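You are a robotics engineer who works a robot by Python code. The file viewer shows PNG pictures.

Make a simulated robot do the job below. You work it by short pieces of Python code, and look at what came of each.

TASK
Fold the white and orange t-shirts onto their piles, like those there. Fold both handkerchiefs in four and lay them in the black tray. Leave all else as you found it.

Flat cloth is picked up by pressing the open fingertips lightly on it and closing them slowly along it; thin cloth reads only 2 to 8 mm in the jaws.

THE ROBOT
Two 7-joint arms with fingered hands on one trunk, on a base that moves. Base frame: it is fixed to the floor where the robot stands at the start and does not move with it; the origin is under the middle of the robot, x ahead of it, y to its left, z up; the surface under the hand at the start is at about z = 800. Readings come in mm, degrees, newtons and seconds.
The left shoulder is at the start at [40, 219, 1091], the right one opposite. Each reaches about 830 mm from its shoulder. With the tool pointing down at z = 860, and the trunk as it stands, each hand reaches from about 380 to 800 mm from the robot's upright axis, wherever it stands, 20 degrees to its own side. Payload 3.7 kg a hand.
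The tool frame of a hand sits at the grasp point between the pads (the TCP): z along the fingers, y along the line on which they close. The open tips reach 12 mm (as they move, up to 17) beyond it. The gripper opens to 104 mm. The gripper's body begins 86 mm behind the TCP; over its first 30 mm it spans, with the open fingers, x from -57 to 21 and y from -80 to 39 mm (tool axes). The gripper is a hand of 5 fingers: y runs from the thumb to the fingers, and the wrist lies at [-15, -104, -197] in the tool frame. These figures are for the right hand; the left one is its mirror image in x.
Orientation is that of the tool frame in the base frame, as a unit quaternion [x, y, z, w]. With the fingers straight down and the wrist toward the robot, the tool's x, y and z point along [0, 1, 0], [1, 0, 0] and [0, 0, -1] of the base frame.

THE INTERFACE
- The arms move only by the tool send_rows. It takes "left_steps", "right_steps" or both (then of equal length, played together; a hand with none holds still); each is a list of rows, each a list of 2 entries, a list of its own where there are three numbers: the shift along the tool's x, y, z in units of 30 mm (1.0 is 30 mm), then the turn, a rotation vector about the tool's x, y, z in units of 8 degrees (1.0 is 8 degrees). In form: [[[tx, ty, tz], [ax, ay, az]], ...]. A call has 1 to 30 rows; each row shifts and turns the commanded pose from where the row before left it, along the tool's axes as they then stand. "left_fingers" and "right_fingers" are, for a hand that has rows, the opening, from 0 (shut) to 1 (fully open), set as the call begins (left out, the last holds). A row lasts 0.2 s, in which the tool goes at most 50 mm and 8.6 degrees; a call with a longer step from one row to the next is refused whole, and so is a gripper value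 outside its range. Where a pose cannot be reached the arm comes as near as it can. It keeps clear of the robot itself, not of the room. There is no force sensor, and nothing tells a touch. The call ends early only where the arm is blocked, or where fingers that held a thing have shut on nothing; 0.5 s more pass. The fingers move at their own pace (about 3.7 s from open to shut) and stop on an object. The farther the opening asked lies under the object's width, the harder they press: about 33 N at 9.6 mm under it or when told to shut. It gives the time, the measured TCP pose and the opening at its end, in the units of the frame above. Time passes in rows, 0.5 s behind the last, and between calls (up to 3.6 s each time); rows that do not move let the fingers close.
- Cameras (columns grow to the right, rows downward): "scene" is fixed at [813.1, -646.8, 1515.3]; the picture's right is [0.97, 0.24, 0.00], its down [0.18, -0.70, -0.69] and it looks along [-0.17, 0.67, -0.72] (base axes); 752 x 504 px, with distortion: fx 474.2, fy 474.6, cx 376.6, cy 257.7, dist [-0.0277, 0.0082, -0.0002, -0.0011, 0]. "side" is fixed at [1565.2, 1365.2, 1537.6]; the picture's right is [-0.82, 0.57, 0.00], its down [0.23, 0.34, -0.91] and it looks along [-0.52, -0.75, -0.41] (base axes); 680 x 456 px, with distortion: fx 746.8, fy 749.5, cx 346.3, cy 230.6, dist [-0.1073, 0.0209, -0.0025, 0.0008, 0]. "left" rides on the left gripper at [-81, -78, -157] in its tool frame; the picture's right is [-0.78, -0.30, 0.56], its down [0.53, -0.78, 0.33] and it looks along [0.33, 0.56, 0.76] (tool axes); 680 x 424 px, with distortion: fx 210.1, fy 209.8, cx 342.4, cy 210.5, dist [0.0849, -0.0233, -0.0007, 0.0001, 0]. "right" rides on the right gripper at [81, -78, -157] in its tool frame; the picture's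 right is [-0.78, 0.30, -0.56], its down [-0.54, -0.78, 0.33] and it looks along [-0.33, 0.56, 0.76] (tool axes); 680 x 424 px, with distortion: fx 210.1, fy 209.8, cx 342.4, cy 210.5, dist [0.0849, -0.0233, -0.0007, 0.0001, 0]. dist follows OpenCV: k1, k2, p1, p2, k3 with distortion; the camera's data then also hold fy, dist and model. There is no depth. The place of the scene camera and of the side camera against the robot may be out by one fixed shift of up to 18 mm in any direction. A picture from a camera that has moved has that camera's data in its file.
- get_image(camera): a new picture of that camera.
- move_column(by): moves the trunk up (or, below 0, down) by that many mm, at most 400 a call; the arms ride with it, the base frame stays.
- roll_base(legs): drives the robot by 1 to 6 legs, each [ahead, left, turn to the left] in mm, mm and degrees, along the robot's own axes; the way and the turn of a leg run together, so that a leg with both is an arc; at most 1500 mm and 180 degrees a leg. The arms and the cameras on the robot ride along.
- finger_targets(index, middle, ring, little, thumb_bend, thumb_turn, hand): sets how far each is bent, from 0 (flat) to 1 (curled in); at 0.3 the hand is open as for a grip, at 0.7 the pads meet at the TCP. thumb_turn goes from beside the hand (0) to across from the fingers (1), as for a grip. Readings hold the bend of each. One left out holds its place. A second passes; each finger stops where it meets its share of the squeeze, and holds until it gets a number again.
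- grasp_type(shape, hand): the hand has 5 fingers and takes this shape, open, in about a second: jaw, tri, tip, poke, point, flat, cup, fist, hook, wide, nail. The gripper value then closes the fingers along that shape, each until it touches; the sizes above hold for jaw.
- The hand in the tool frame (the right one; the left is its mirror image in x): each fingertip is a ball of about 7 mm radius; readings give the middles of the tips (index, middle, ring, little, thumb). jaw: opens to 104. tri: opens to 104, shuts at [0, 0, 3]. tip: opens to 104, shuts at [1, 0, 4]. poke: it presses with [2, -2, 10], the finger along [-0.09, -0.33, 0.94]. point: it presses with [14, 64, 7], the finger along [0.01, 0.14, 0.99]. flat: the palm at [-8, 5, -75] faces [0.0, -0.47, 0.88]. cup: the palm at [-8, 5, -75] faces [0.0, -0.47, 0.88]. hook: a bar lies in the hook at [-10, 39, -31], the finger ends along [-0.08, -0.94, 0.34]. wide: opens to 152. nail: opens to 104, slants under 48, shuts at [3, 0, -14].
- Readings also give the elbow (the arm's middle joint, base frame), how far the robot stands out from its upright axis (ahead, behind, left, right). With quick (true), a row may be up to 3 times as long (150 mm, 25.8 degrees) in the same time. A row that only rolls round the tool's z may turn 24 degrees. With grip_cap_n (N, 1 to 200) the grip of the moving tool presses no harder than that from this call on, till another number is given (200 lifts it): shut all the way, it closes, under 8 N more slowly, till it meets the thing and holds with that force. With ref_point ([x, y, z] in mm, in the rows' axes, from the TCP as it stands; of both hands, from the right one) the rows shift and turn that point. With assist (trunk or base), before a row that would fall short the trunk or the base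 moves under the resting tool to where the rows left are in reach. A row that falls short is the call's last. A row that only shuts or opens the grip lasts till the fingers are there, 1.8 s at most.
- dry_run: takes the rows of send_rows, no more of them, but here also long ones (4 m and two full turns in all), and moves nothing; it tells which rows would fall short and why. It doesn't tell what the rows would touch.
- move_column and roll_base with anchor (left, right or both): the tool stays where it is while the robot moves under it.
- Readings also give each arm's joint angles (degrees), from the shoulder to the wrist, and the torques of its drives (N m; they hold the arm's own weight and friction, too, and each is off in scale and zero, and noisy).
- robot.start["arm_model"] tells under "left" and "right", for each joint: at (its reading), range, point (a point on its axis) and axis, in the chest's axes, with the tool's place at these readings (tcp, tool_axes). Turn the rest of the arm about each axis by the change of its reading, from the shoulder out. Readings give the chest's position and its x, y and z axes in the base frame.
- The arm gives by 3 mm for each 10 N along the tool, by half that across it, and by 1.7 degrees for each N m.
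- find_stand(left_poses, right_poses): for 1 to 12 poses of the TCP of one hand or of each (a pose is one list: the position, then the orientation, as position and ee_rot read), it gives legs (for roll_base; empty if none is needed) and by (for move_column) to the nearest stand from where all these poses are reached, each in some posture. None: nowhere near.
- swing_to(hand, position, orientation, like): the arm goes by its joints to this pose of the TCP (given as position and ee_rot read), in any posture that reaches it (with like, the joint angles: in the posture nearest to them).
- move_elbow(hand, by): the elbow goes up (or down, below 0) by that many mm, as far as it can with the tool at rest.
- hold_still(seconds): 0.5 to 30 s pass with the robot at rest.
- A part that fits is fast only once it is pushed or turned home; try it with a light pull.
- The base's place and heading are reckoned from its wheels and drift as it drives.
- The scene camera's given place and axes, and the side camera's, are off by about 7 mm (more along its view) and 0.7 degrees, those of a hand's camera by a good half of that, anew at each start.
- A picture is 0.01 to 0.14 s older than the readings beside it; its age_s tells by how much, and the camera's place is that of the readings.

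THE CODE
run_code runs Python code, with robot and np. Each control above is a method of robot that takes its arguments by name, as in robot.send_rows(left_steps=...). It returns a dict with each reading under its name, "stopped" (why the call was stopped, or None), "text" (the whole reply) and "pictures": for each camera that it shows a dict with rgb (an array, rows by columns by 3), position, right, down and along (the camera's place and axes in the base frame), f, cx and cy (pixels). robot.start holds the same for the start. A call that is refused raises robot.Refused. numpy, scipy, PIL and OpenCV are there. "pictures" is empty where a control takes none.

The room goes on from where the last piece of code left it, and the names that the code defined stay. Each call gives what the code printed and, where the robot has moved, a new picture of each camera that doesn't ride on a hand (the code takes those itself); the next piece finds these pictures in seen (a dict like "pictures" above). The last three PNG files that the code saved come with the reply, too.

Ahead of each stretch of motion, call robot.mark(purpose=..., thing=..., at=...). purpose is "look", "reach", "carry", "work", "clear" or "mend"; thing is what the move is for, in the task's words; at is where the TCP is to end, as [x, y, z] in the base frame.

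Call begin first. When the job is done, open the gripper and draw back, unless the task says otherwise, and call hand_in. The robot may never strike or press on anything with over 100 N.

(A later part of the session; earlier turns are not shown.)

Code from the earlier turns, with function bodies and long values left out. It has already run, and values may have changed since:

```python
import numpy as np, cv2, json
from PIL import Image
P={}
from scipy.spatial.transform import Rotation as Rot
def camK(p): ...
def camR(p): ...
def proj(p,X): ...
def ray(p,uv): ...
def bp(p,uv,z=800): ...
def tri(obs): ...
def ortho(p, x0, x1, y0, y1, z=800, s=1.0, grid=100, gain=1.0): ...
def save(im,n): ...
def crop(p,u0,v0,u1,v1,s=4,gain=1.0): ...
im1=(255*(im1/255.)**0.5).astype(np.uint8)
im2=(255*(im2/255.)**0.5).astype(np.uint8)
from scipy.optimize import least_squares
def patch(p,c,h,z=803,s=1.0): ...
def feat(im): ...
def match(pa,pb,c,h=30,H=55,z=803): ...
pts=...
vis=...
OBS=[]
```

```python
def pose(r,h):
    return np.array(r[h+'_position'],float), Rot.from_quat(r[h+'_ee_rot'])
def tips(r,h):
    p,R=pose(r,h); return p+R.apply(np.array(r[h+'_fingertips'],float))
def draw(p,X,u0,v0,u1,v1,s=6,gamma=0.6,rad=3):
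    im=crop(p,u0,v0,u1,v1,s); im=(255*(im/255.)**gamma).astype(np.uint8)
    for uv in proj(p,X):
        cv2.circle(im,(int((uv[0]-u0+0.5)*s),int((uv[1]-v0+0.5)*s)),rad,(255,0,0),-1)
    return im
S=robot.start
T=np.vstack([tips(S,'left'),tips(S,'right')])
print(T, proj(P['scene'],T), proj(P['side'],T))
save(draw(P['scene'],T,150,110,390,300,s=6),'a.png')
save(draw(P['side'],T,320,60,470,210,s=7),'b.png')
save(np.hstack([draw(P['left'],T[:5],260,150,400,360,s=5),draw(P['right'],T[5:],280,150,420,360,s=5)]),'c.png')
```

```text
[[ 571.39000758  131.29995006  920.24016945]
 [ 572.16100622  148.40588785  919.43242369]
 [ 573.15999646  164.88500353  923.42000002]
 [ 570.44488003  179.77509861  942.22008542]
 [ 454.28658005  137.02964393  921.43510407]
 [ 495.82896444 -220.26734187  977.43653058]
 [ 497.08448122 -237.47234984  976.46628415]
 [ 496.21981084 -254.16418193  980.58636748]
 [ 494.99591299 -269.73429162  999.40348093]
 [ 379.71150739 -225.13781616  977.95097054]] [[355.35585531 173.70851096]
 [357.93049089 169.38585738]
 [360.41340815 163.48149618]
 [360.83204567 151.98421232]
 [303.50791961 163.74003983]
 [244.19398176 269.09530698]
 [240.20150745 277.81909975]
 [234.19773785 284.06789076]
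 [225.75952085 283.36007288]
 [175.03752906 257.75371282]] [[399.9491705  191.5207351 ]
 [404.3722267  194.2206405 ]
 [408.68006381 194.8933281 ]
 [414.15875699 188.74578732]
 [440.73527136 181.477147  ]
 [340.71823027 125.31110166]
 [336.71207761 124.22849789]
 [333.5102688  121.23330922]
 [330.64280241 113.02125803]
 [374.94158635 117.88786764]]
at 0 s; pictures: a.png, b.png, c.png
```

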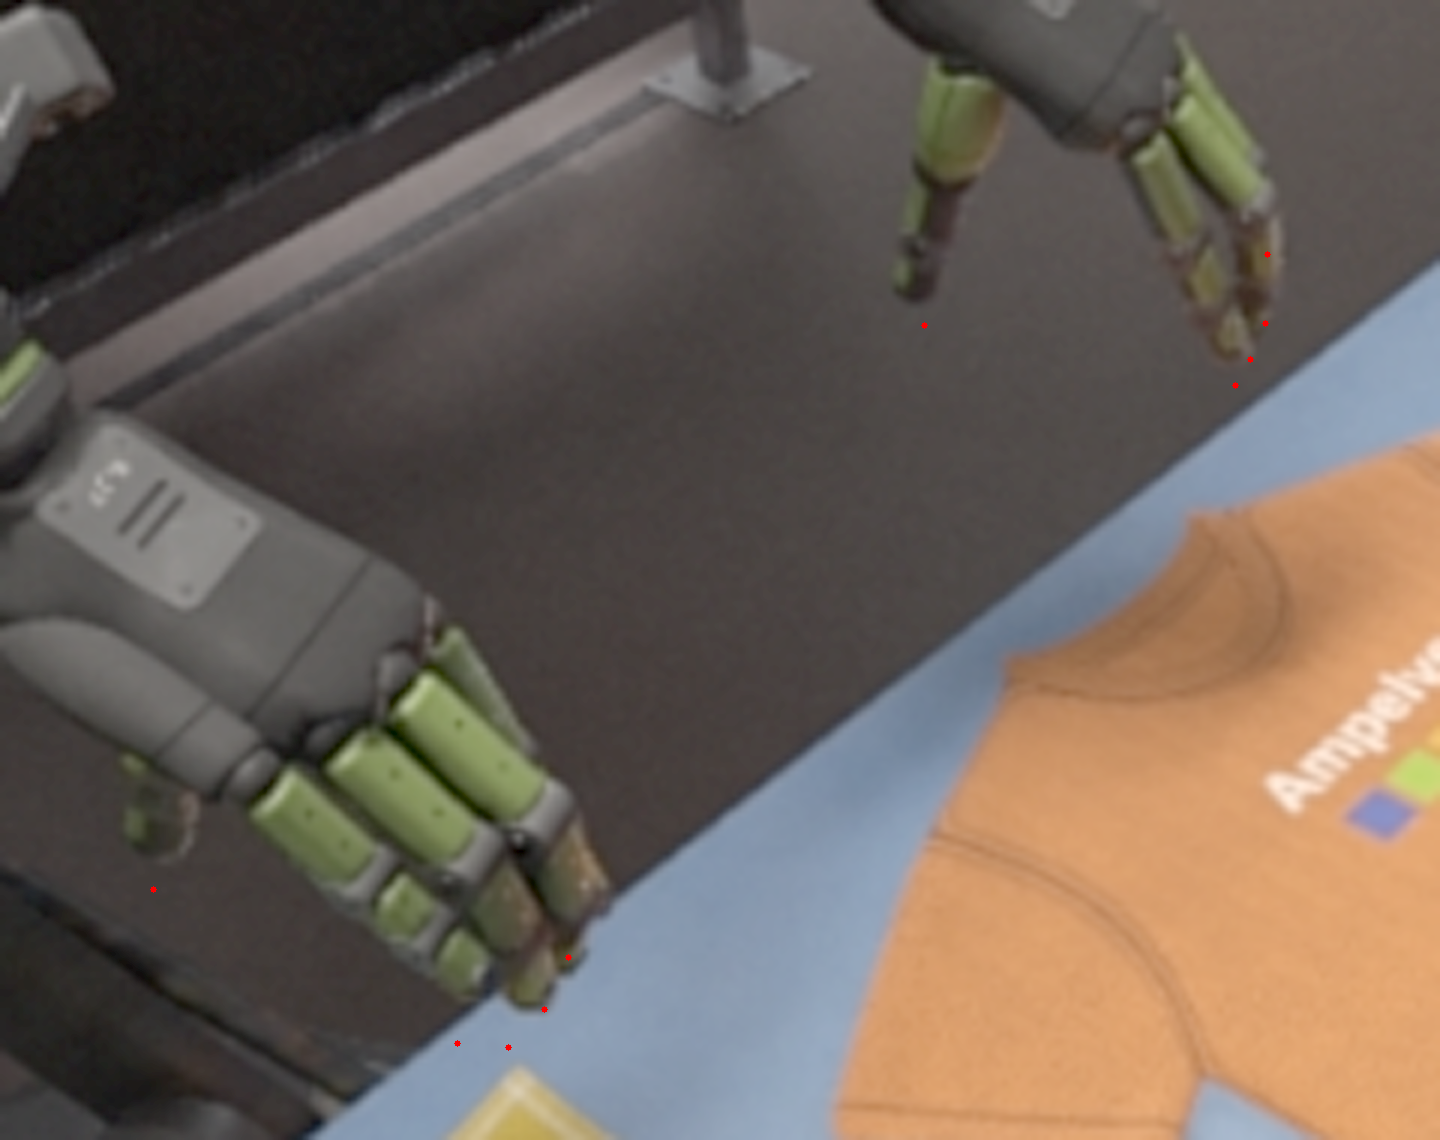

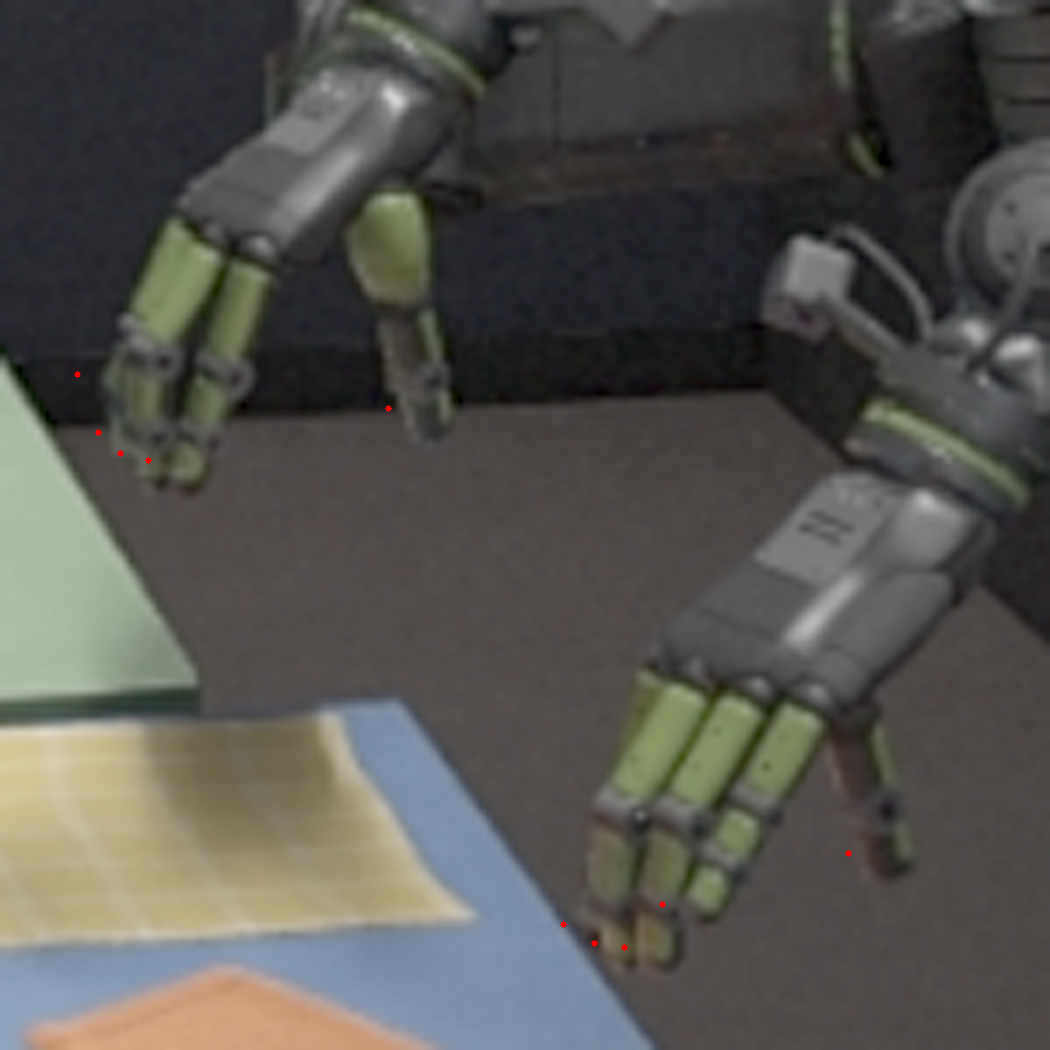

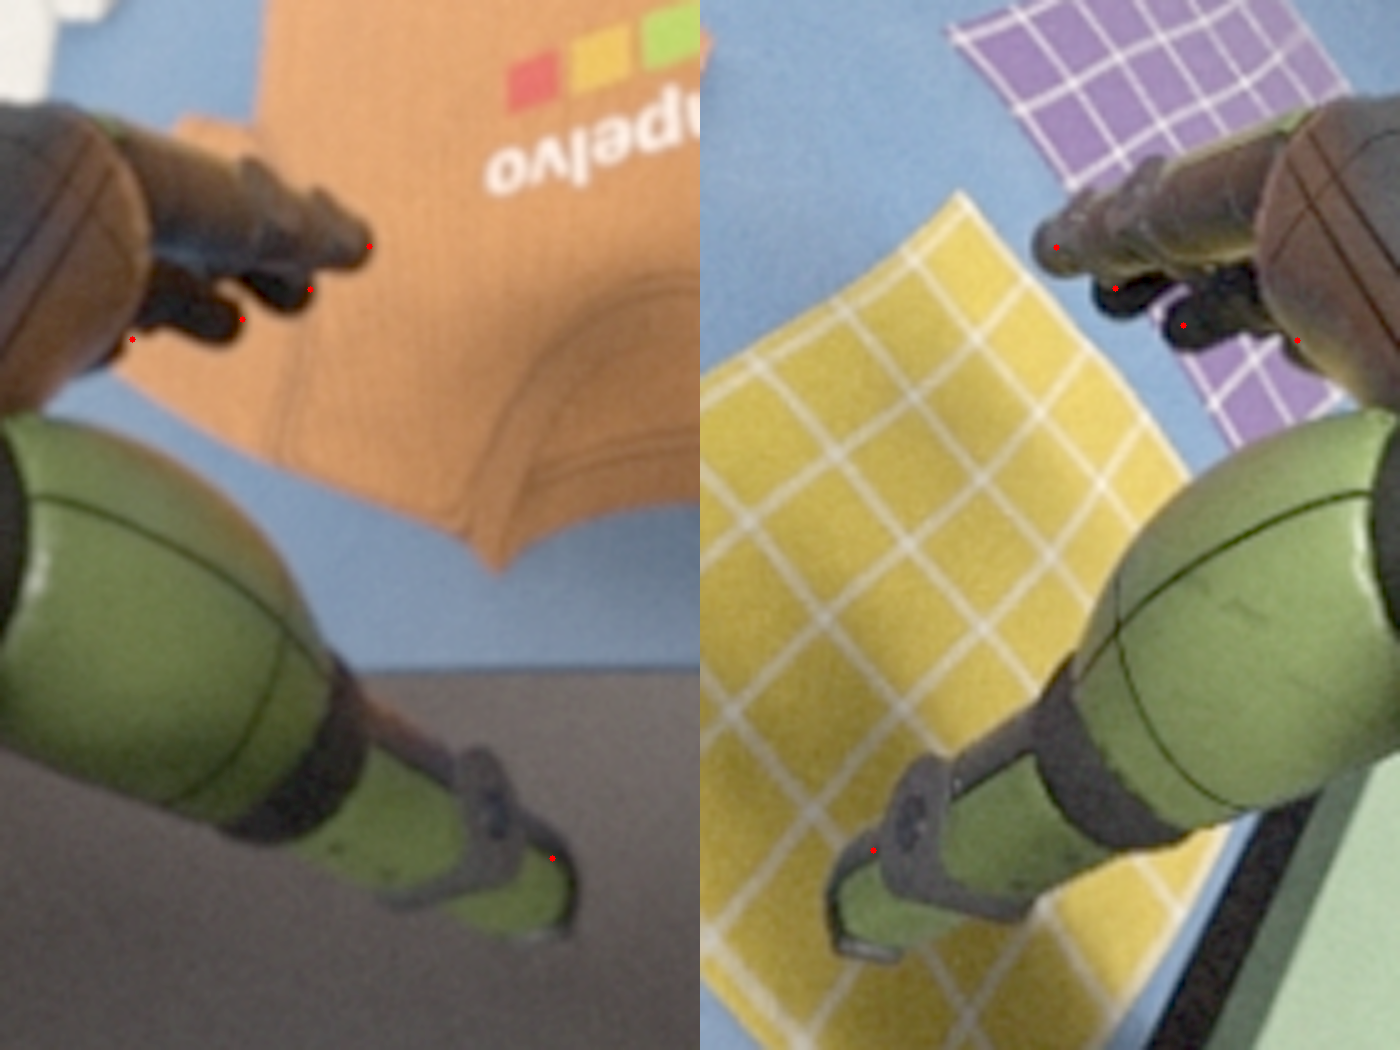

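```python
def cp(u0,v0,s,x,y): return np.array([u0+x/s-0.5,v0+y/s-0.5])
TL,TR=tips(S,'left'),tips(S,'right')
FO=[('scene','left',4,cp(150,110,6,915,280)),('scene','left',0,cp(150,110,6,1228,340)),
('scene','right',3,cp(150,110,6,465,978)),('scene','right',2,cp(150,110,6,528,985)),('scene','right',1,cp(150,110,6,567,950)),('scene','right',4,cp(150,110,6,165,832)),
('side','right',0,cp(320,60,7,186,468)),('side','right',1,cp(320,60,7,155,465)),('side','right',4,cp(320,60,7,424,420)),
('side','left',2,cp(320,60,7,660,948)),('side','left',1,cp(320,60,7,622,945)),('side','left',3,cp(320,60,7,708,898)),('side','left',4,cp(320,60,7,885,858)),
('left','left',0,cp(260,150,5,348,248)),('left','left',1,cp(260,150,5,290,290)),('left','left',2,cp(260,150,5,220,322)),
('right','right',0,cp(280,150,5,357,250)),('right','right',1,cp(280,150,5,415,295)),('right','right',2,cp(280,150,5,485,328))]
OB=[o for o in OBS if not(o[0]=='side' and o[1] in('y_FR','y_NR','y_FL'))]
cnt={}
for o in OB: cnt[o[1]]=cnt.get(o[1],0)+1
keys=[k for k in pts if cnt[k]>1]; OB=[o for o in OB if o[1] in keys]
cams=['scene','side','left','right']
def adj(p,d):
    # d: shift (3) and small turn (3, deg), both in camera axes
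    q=dict(p); R=camR(p)
    q['position']=p['position']+R.T@d[:3]
    R2=Rot.from_rotvec(np.radians(d[3:6])).as_matrix()@R
    q['right'],q['down'],q['along']=R2
    return q
def unpack(x):
    D={c:x[6*i:6*i+6] for i,c in enumerate(cams)}
    common=x[24:27]; arm={'left':x[27:30],'right':x[30:33]}; zt=x[33]; dz=x[34]
    XY=x[35:].reshape(-1,2)
    return D,common,arm,zt,dz,XY
def res(x):
    D,common,arm,zt,dz,XY=unpack(x); r=[]
    C={}
    for c in cams:
        q=adj(P[c],D[c]); q['position']=q['position']+(common if c in('scene','side') else arm[c]); C[c]=q
        r+=list(D[c][:3]/(5 if c in('scene','side') else 2.5))+list(D[c][3:]/(0.5 if c in('scene','side') else 0.3))
    r+=list(common/9)+list(arm['left']/2.2)+list(arm['right']/2.2)+[(zt-801)/6,(dz-3)/2]
    for c,k,uv in OB:
        i=keys.index(k); z=zt+(dz if k[0] in 'ow' else 0)
        r+=list((proj(C[c],[*XY[i],z])[0]-uv)/0.8)
    for c,h,i,uv in FO:
        r+=list((proj(C[c],(TL if h=='left' else TR)[i]+arm[h])[0]-uv)/1.2)
    return np.array(r)
x0=np.r_[np.zeros(33),801,3,np.array([pts[k] for k in keys],float).ravel()]
sol=least_squares(res,x0,loss='soft_l1')
D,common,arm,zt,dz,XY=unpack(sol.x)
np.set_printoptions(precision=2,suppress=True,linewidth=160)
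print(D,common,arm,zt,dz,np.sqrt(np.mean(sol.fun**2)))
cov=np.linalg.inv(sol.jac.T@sol.jac); print('sd zt',np.sqrt(cov[33,33]))
for k,xy in zip(keys,XY): print(k,xy)
CAL=dict(D); COMMON=common.copy()
def fix(p,c):
    q=adj(p,CAL[c])
    if c in('scene','side'): q['position']=q['position']+COMMON
    return q
C0={c:fix(P[c],c) for c in cams}
```

```text
{'scene': array([-1.05,  4.78, -1.97,  0.06, -0.22,  0.08]), 'side': array([ 0.37,  0.11, -2.12, -0.05,  0.13,  0.18]), 'left': array([ 1.17, -1.22,  3.16,  0.28, -0.8 , -0.09]), 'right': array([ 0.4 , -1.98,  3.08,  0.33,  0.16,  0.01])} [  2.16 -11.53  -1.18] {'left': array([-0.74, -1.25,  2.16]), 'right': array([ 0.6 ,  2.08, -1.95])} 800.9283205180936 2.5385445728139926 0.5809265678501043
sd zt 2.629353245213228
o_logo [662.82  69.3 ]
o_hemL [990.92 106.88]
o_hemR [ 867.68 -196.57]
o_slRb [ 515.99 -153.76]
o_pitR [619.66 -94.87]
o_colR [494.08  80.62]
o_colL [542.1  180.69]
y_FL [ 633.55 -249.44]
y_NL [ 405.82 -150.1 ]
w_slRa [885.11 276.68]
w_slRb [951.66 179.23]
w_colR [1147.33  332.17]
w_colL [1192.    441.87]
w_hemR [642.22 415.35]
w_hemL [780.44 751.39]
w_slLb [1166.36  698.12]
at 0 s; pictures: none, as the robot has not moved
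```

```python
e1=bp(C0['scene'],[[105.5,377.5],[523.5,50.5]],801); print(e1, np.degrees(np.arctan2(e1[1,0]-e1[0,0],e1[1,1]-e1[0,1])))
TH=-22.6
RT=Rot.from_euler('z',TH,degrees=True)
def W(u,v=None,z=None):
    X=np.array([u,v,z],float) if v is not None else np.asarray(u,float)
    return RT.apply(X)
def Tb(X): return RT.inv().apply(np.asarray(X,float))
def toT(p):
    q=dict(p)
    for k in('position','right','down','along'): q[k]=Tb(p[k])
    return q
print(Tb(e1))
CT={c:toT(C0[c]) for c in cams}
save(ortho(CT['scene'],350,1250,-300,700,z=803,s=1.4,grid=50),'a.png')
save(ortho(CT['scene'],350,1250,450,1500,z=803,s=1.4,grid=50),'b.png')
save(ortho(CT['side'],350,1250,-300,1200,z=803,s=1.0,grid=50),'c.png')
```

```text
[[ 279.62 -384.64  801.  ]
 [ 917.71 1133.78  801.  ]] 22.793870085825347
[[ 405.96 -247.64  801.  ]
 [ 411.54 1399.39  801.  ]]
at 0 s; pictures: a.png, b.png, c.png
```

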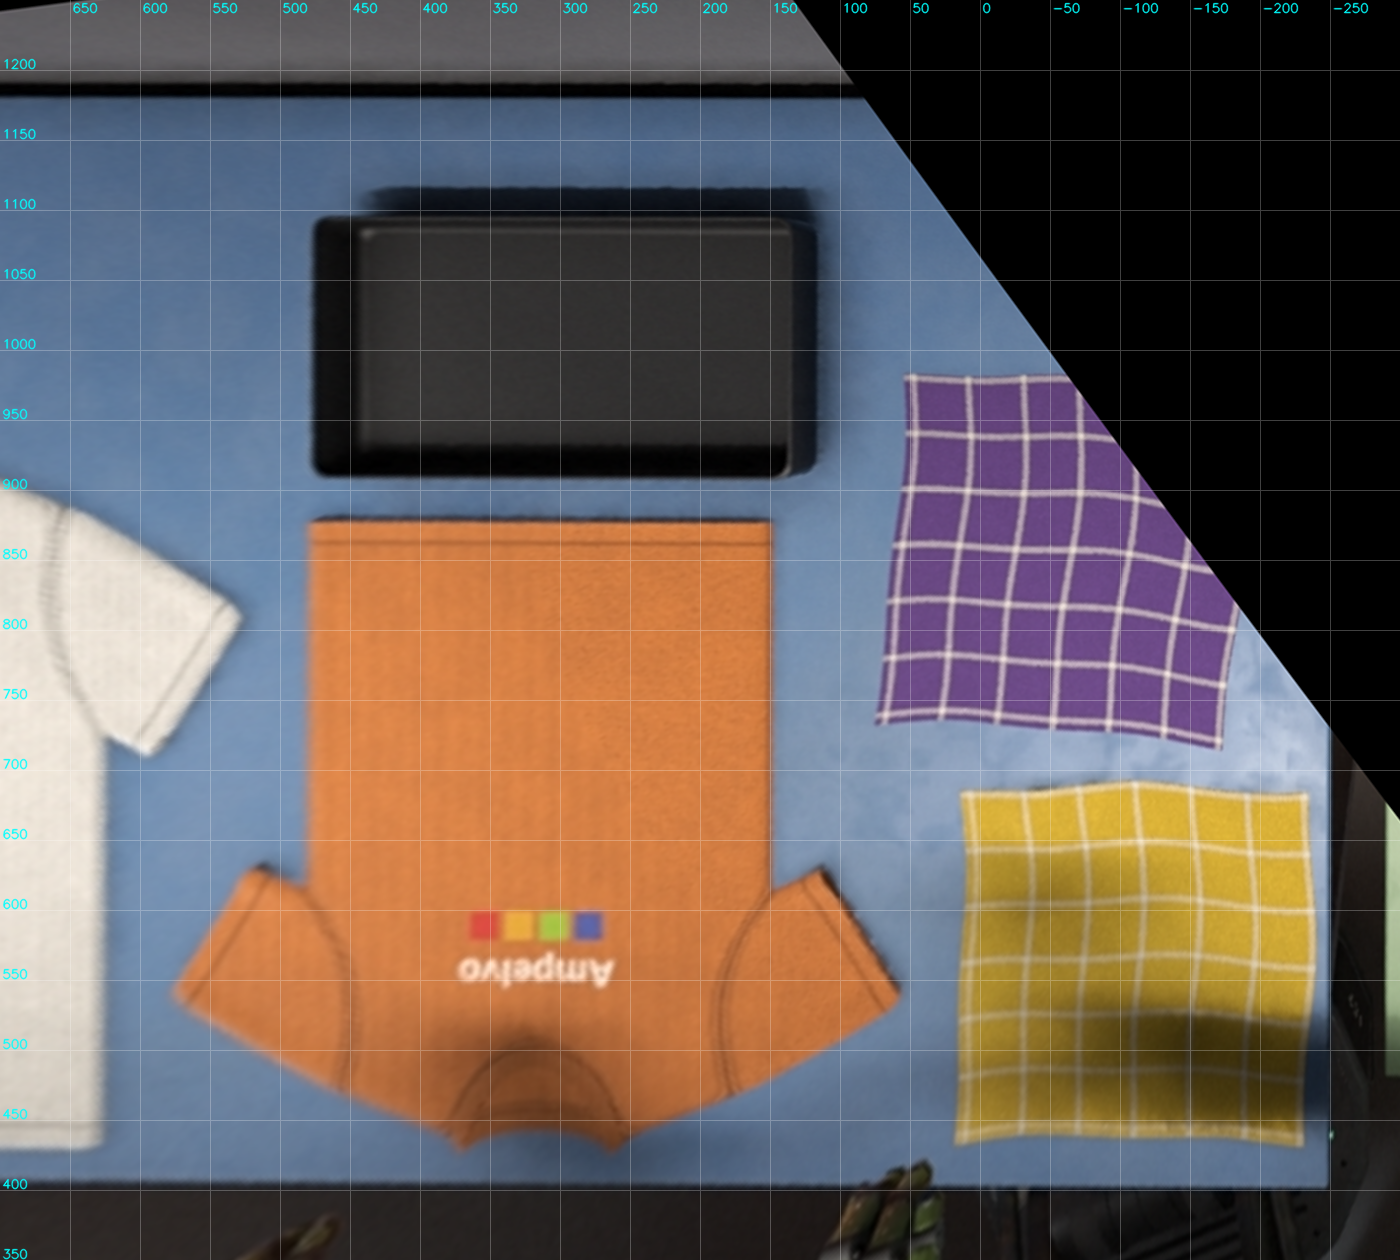

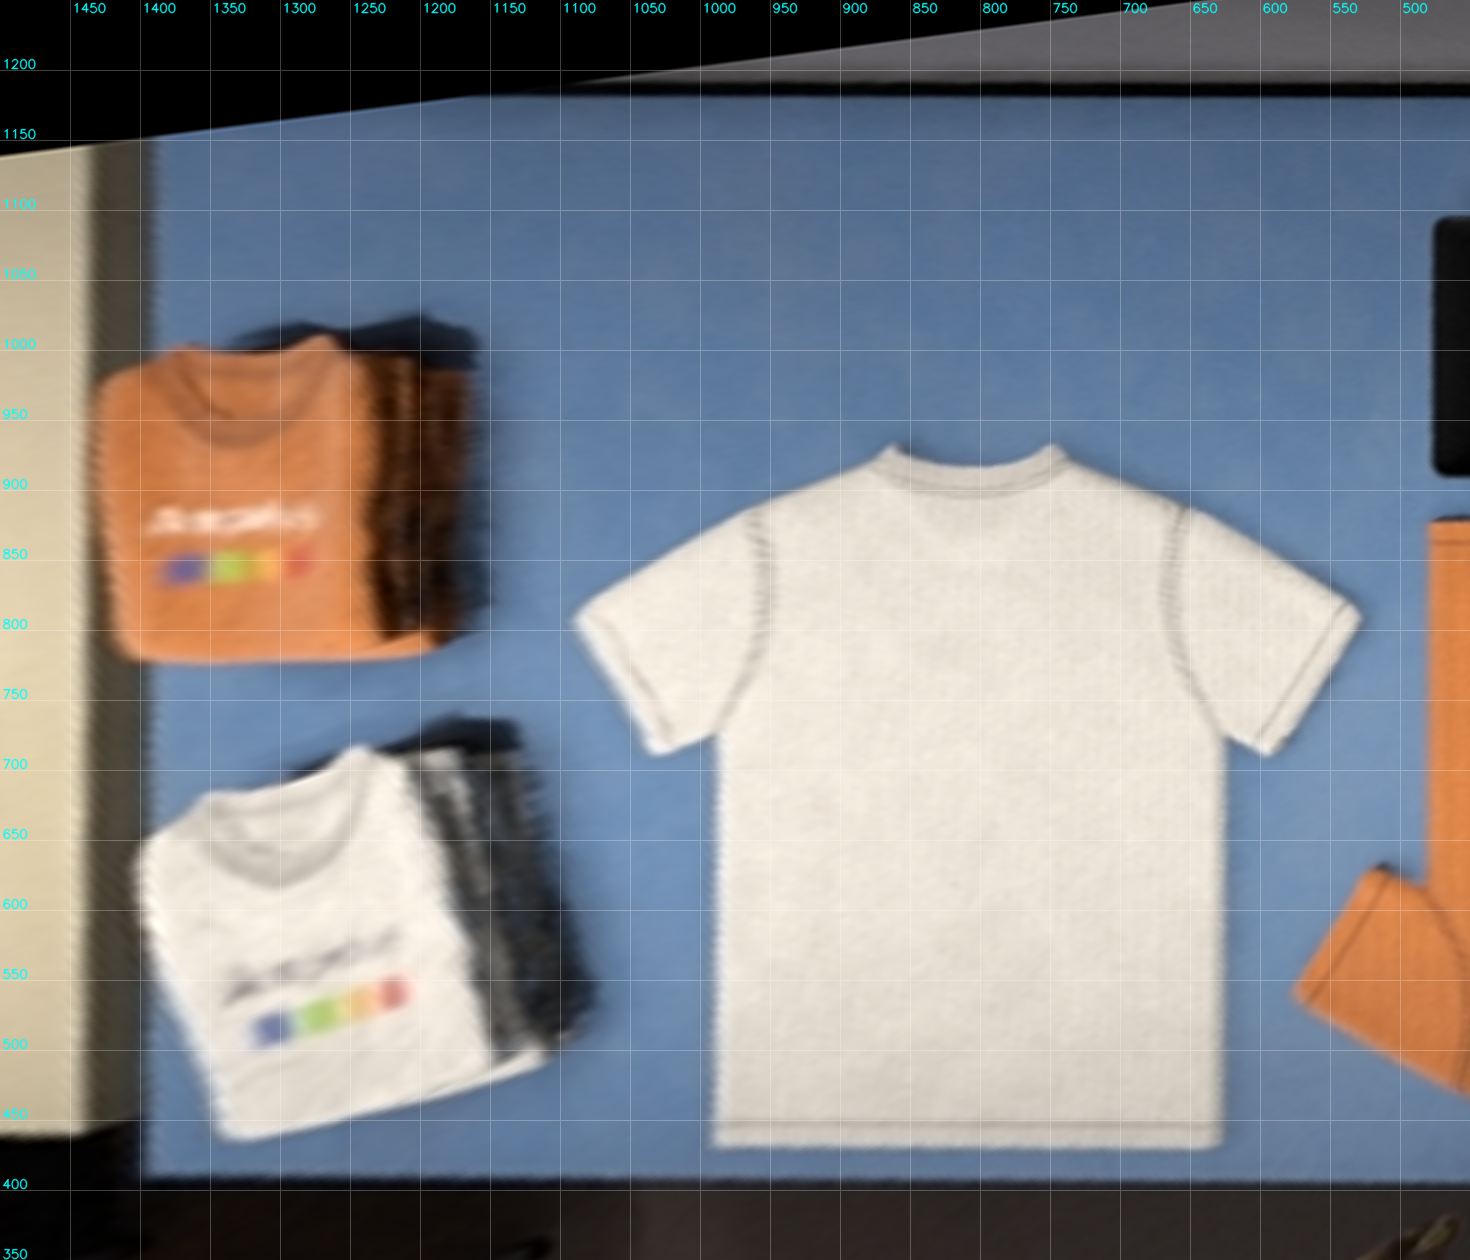

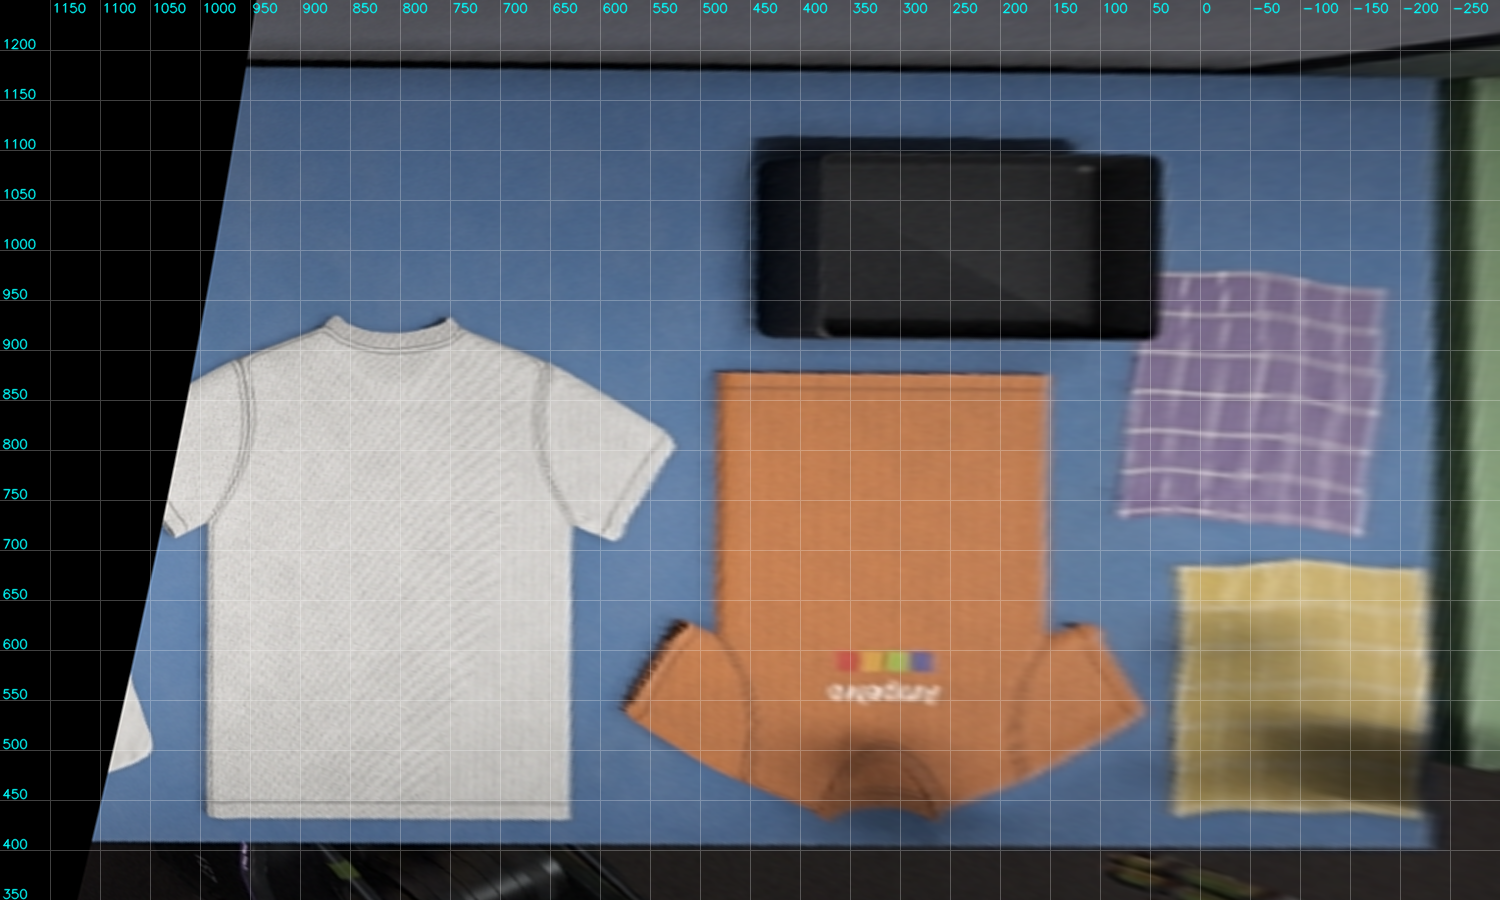

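```python
def gam(im,g=0.45): return (255*(im/255.)**g).astype(np.uint8)
save(np.hstack([gam(crop(P['right'],300,270,450,424,s=5)),gam(crop(P['scene'],90,350,290,504,s=5))]),'a.png')
save(gam(crop(P['left'],120,120,220,260,s=8),0.9),'b.png')
save(gam(crop(P['scene'],230,0,560,140,s=4),0.4),'c.png')
Rdown=Rot.from_matrix(np.array([[0,1,0],[1,0,0],[0,0,-1]]).T)
def RW(yaw=0,pitch=0,roll=0):
    # tool orientation in base frame from table-frame yaw; pitch>0: fingers point forward; roll about the forward axis
    return RT*Rot.from_euler('z',yaw,degrees=True)*Rot.from_euler('y',-pitch,degrees=True)*Rot.from_euler('x',roll,degrees=True)*Rdown
def PP(u,v,z,**k): return list(W(u,v,z))+list(RW(**k).as_quat())
for u in (850,900,950,1000,1050,1100):
    r=robot.find_stand(right_poses=[PP(u,200,830)])
    print(u,{k:v for k,v in r.items() if k not in('pictures',)} if u==850 else r['text'])
```

```text
850 {'stopped': None, 'text': 'legs: [[300.0, 0.0, 0.0]]\nby: 0.0', 'legs': [[300.0, 0.0, 0.0]], 'by': 0.0}
900 legs: [[300.0, 0.0, 0.0]]
by: 0.0
950 legs: [[375.0, 0.0, 0.0]]
by: 0.0
1000 legs: [[375.0, 0.0, 0.0]]
by: 0.0
1050 legs: [[450.0, 150.0, 0.0]]
by: 0.0
1100 legs: [[375.0, 75.0, 0.0], [0.0, 0.0, 30.0]]
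by: 0.0
at 0 s; pictures: scene, side, a.png, b.png, c.png
```

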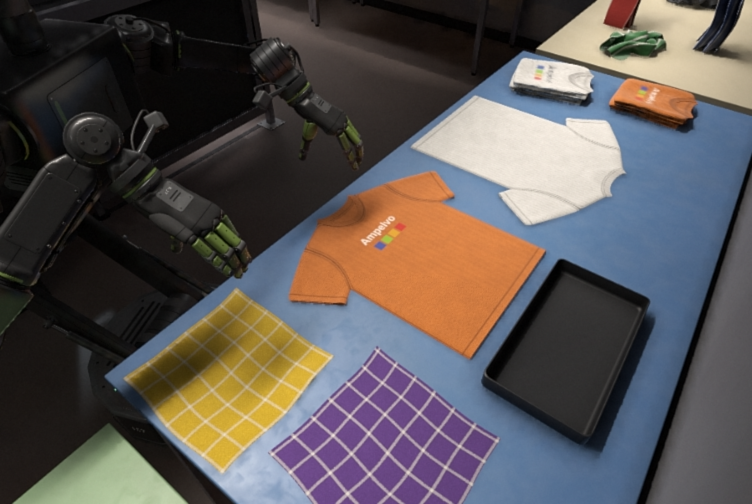

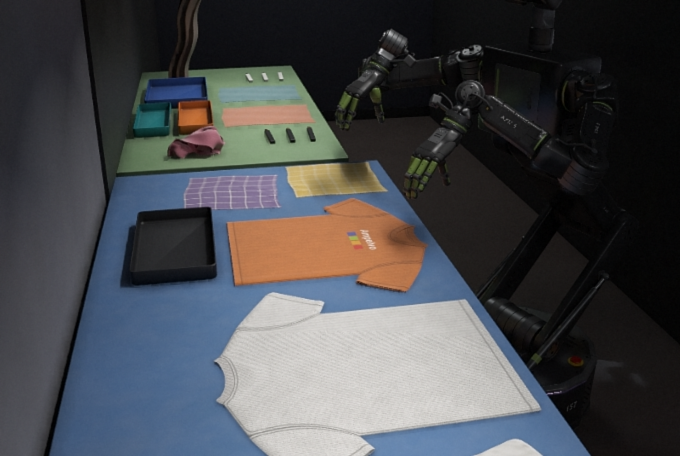

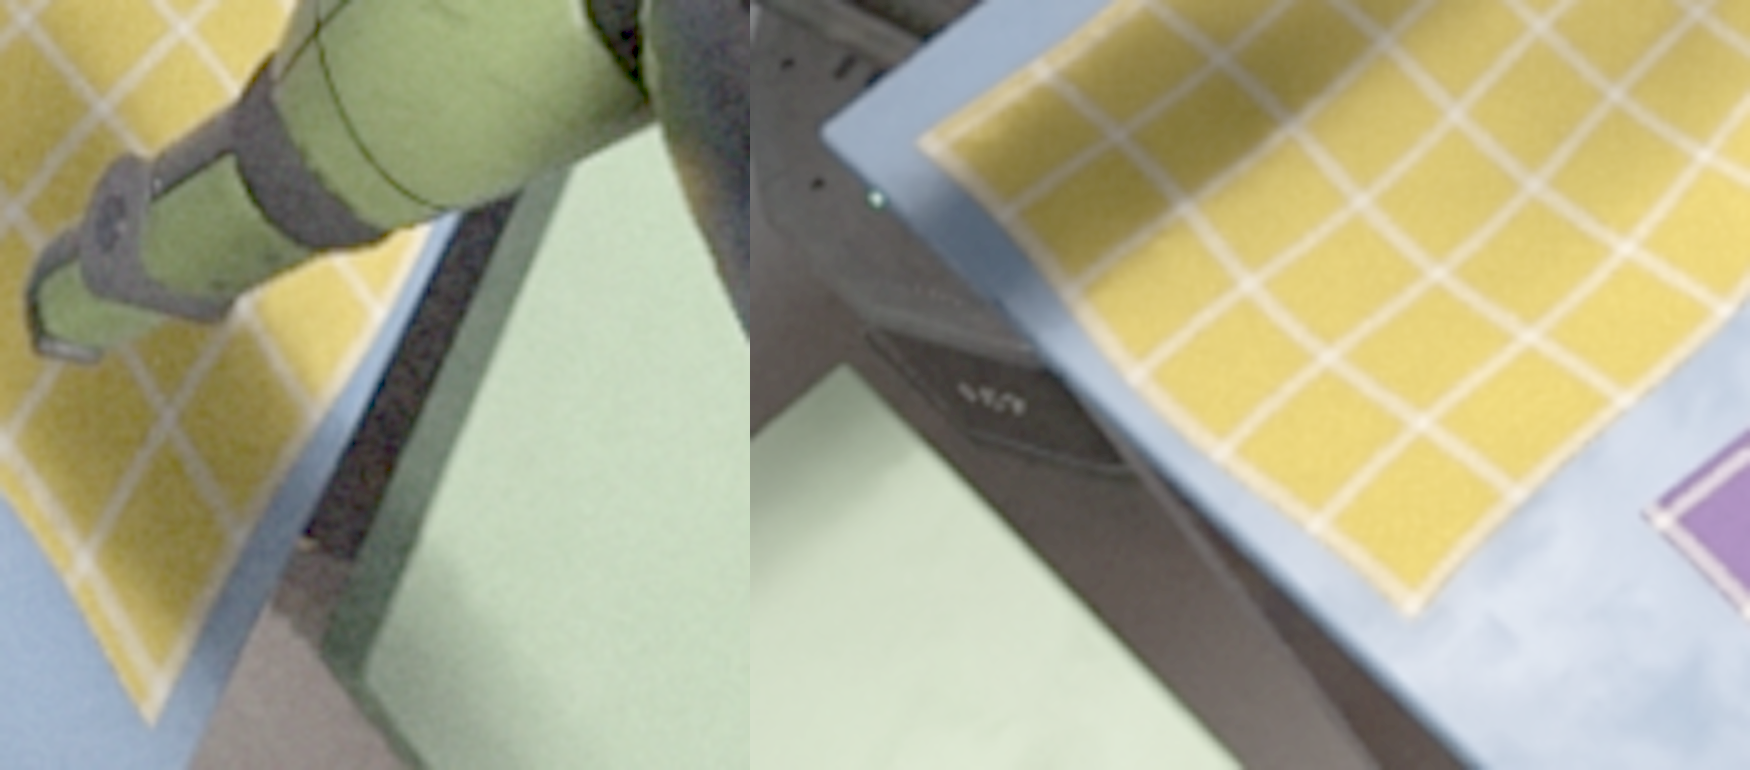

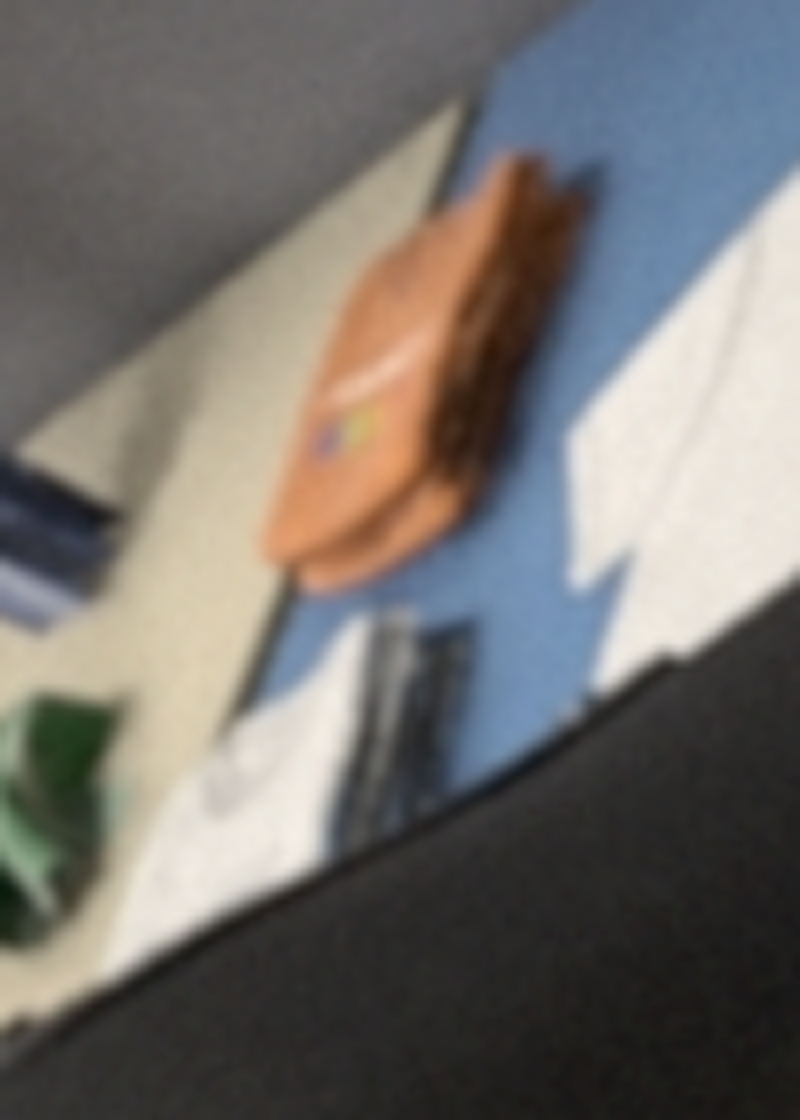

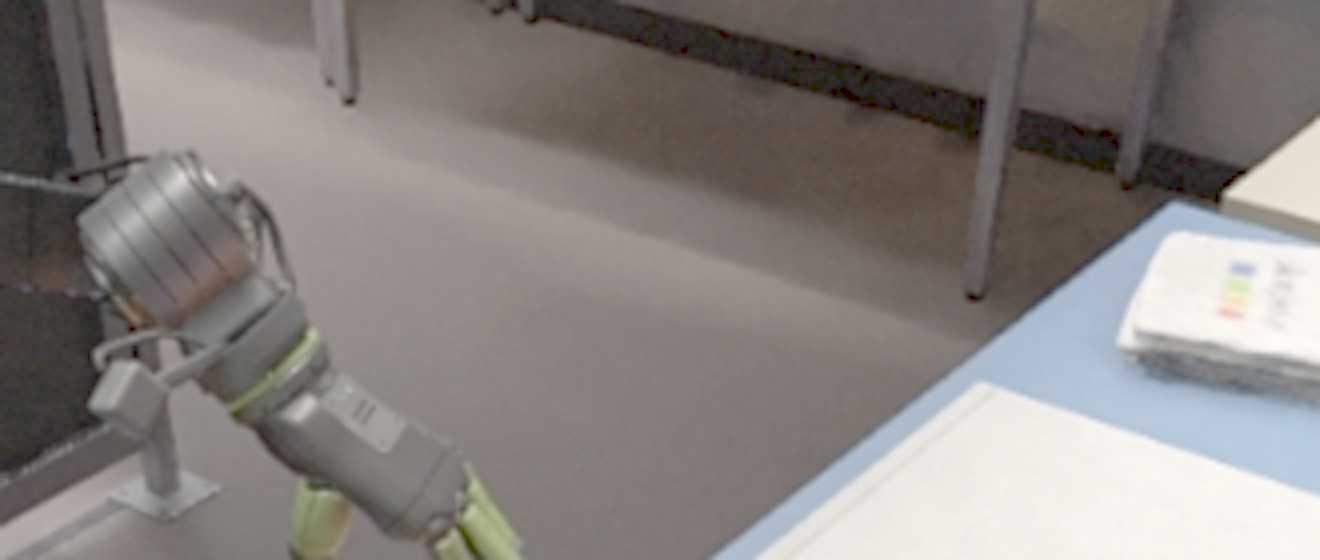

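```python
for u in (1150,1200,1300):
    print(u,robot.find_stand(right_poses=[PP(u,200,830)])['text'])
for z in (800,760,700,600,400,0): print(z,bp(CT['scene'],[[157,428],[215,503]],z))
print('right cam band foot',bp(CT['right'],[[361,379],[371,382]],0))
# base outline
for z in (200,250,300):
    print(z,bp(C0['left'],[[522,400],[540,372],[595,357],[675,372]],z)[:,:2].tolist())
# piles: collar tips of the orange pile and white pile
c1=lambda x,y:cp(495,40,7,x,y); c2=lambda x,y:cp(120,120,8,x,y)
print(tri([(CT['scene'],c1(1050,338)),(CT['left'],c2(325,440))]))
print(tri([(CT['scene'],c1(1388,542)),(CT['left'],c2(515,155))]))
print(tri([(CT['scene'],c1(688,358)),(CT['left'],c2(362,615))]))
save(ortho(CT['scene'],400,1100,1000,1450,z=835,s=2,grid=50),'a.png')
```

```text
1150 legs: [[450.0, 75.0, 0.0], [0.0, 0.0, 15.0]]
by: 100.0
1200 legs: [[450.0, 75.0, 0.0], [0.0, 0.0, 15.0]]
by: 100.0
1300 legs: None
by: None
800 [[ 548.93 -248.8   800.  ]
 [ 705.76 -266.5   800.  ]]
760 [[ 523.16 -245.99  760.  ]
 [ 688.8  -264.68  760.  ]]
700 [[ 484.52 -241.76  700.  ]
 [ 663.36 -261.94  700.  ]]
600 [[ 420.1  -234.72  600.  ]
 [ 620.97 -257.38  600.  ]]
400 [[ 291.28 -220.63  400.  ]
 [ 536.18 -248.27  400.  ]]
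0 [[  33.63 -192.46    0.  ]
 [ 366.61 -230.03    0.  ]]
right cam band foot [[ 731.48 -887.11    0.  ]
 [ 762.38 -951.93    0.  ]]
200 [[224.52393806172932, 150.45628824021037], [267.726868799702, 73.83696061652341], [269.37298645599844, -50.16812724124716], [204.31849179717048, -158.61704732275757]]
250 [[236.75929396458164, 145.01183037633095], [277.5003320503631, 72.75860839572228], [279.05264669622824, -44.18012517967462], [217.70524272909287, -146.44914970951424]]
300 [[248.99464986743394, 139.56737251245153], [287.2737953010243, 71.68025617492114], [288.73230693645803, -38.19212311810209], [231.09199366101527, -134.28125209627092]]
(array([ 852.84, 1293.34,  834.9 ]), [0.9550670330011688, 0.9550670330011524])
(array([1012.15, 1216.69,  823.96]), [3.1469811069558893, 3.1469811069558786])
(array([ 729.31, 1188.08,  826.76]), [2.950017579537644, 2.9500175795373087])
at 0 s; pictures: scene, side, a.png
```

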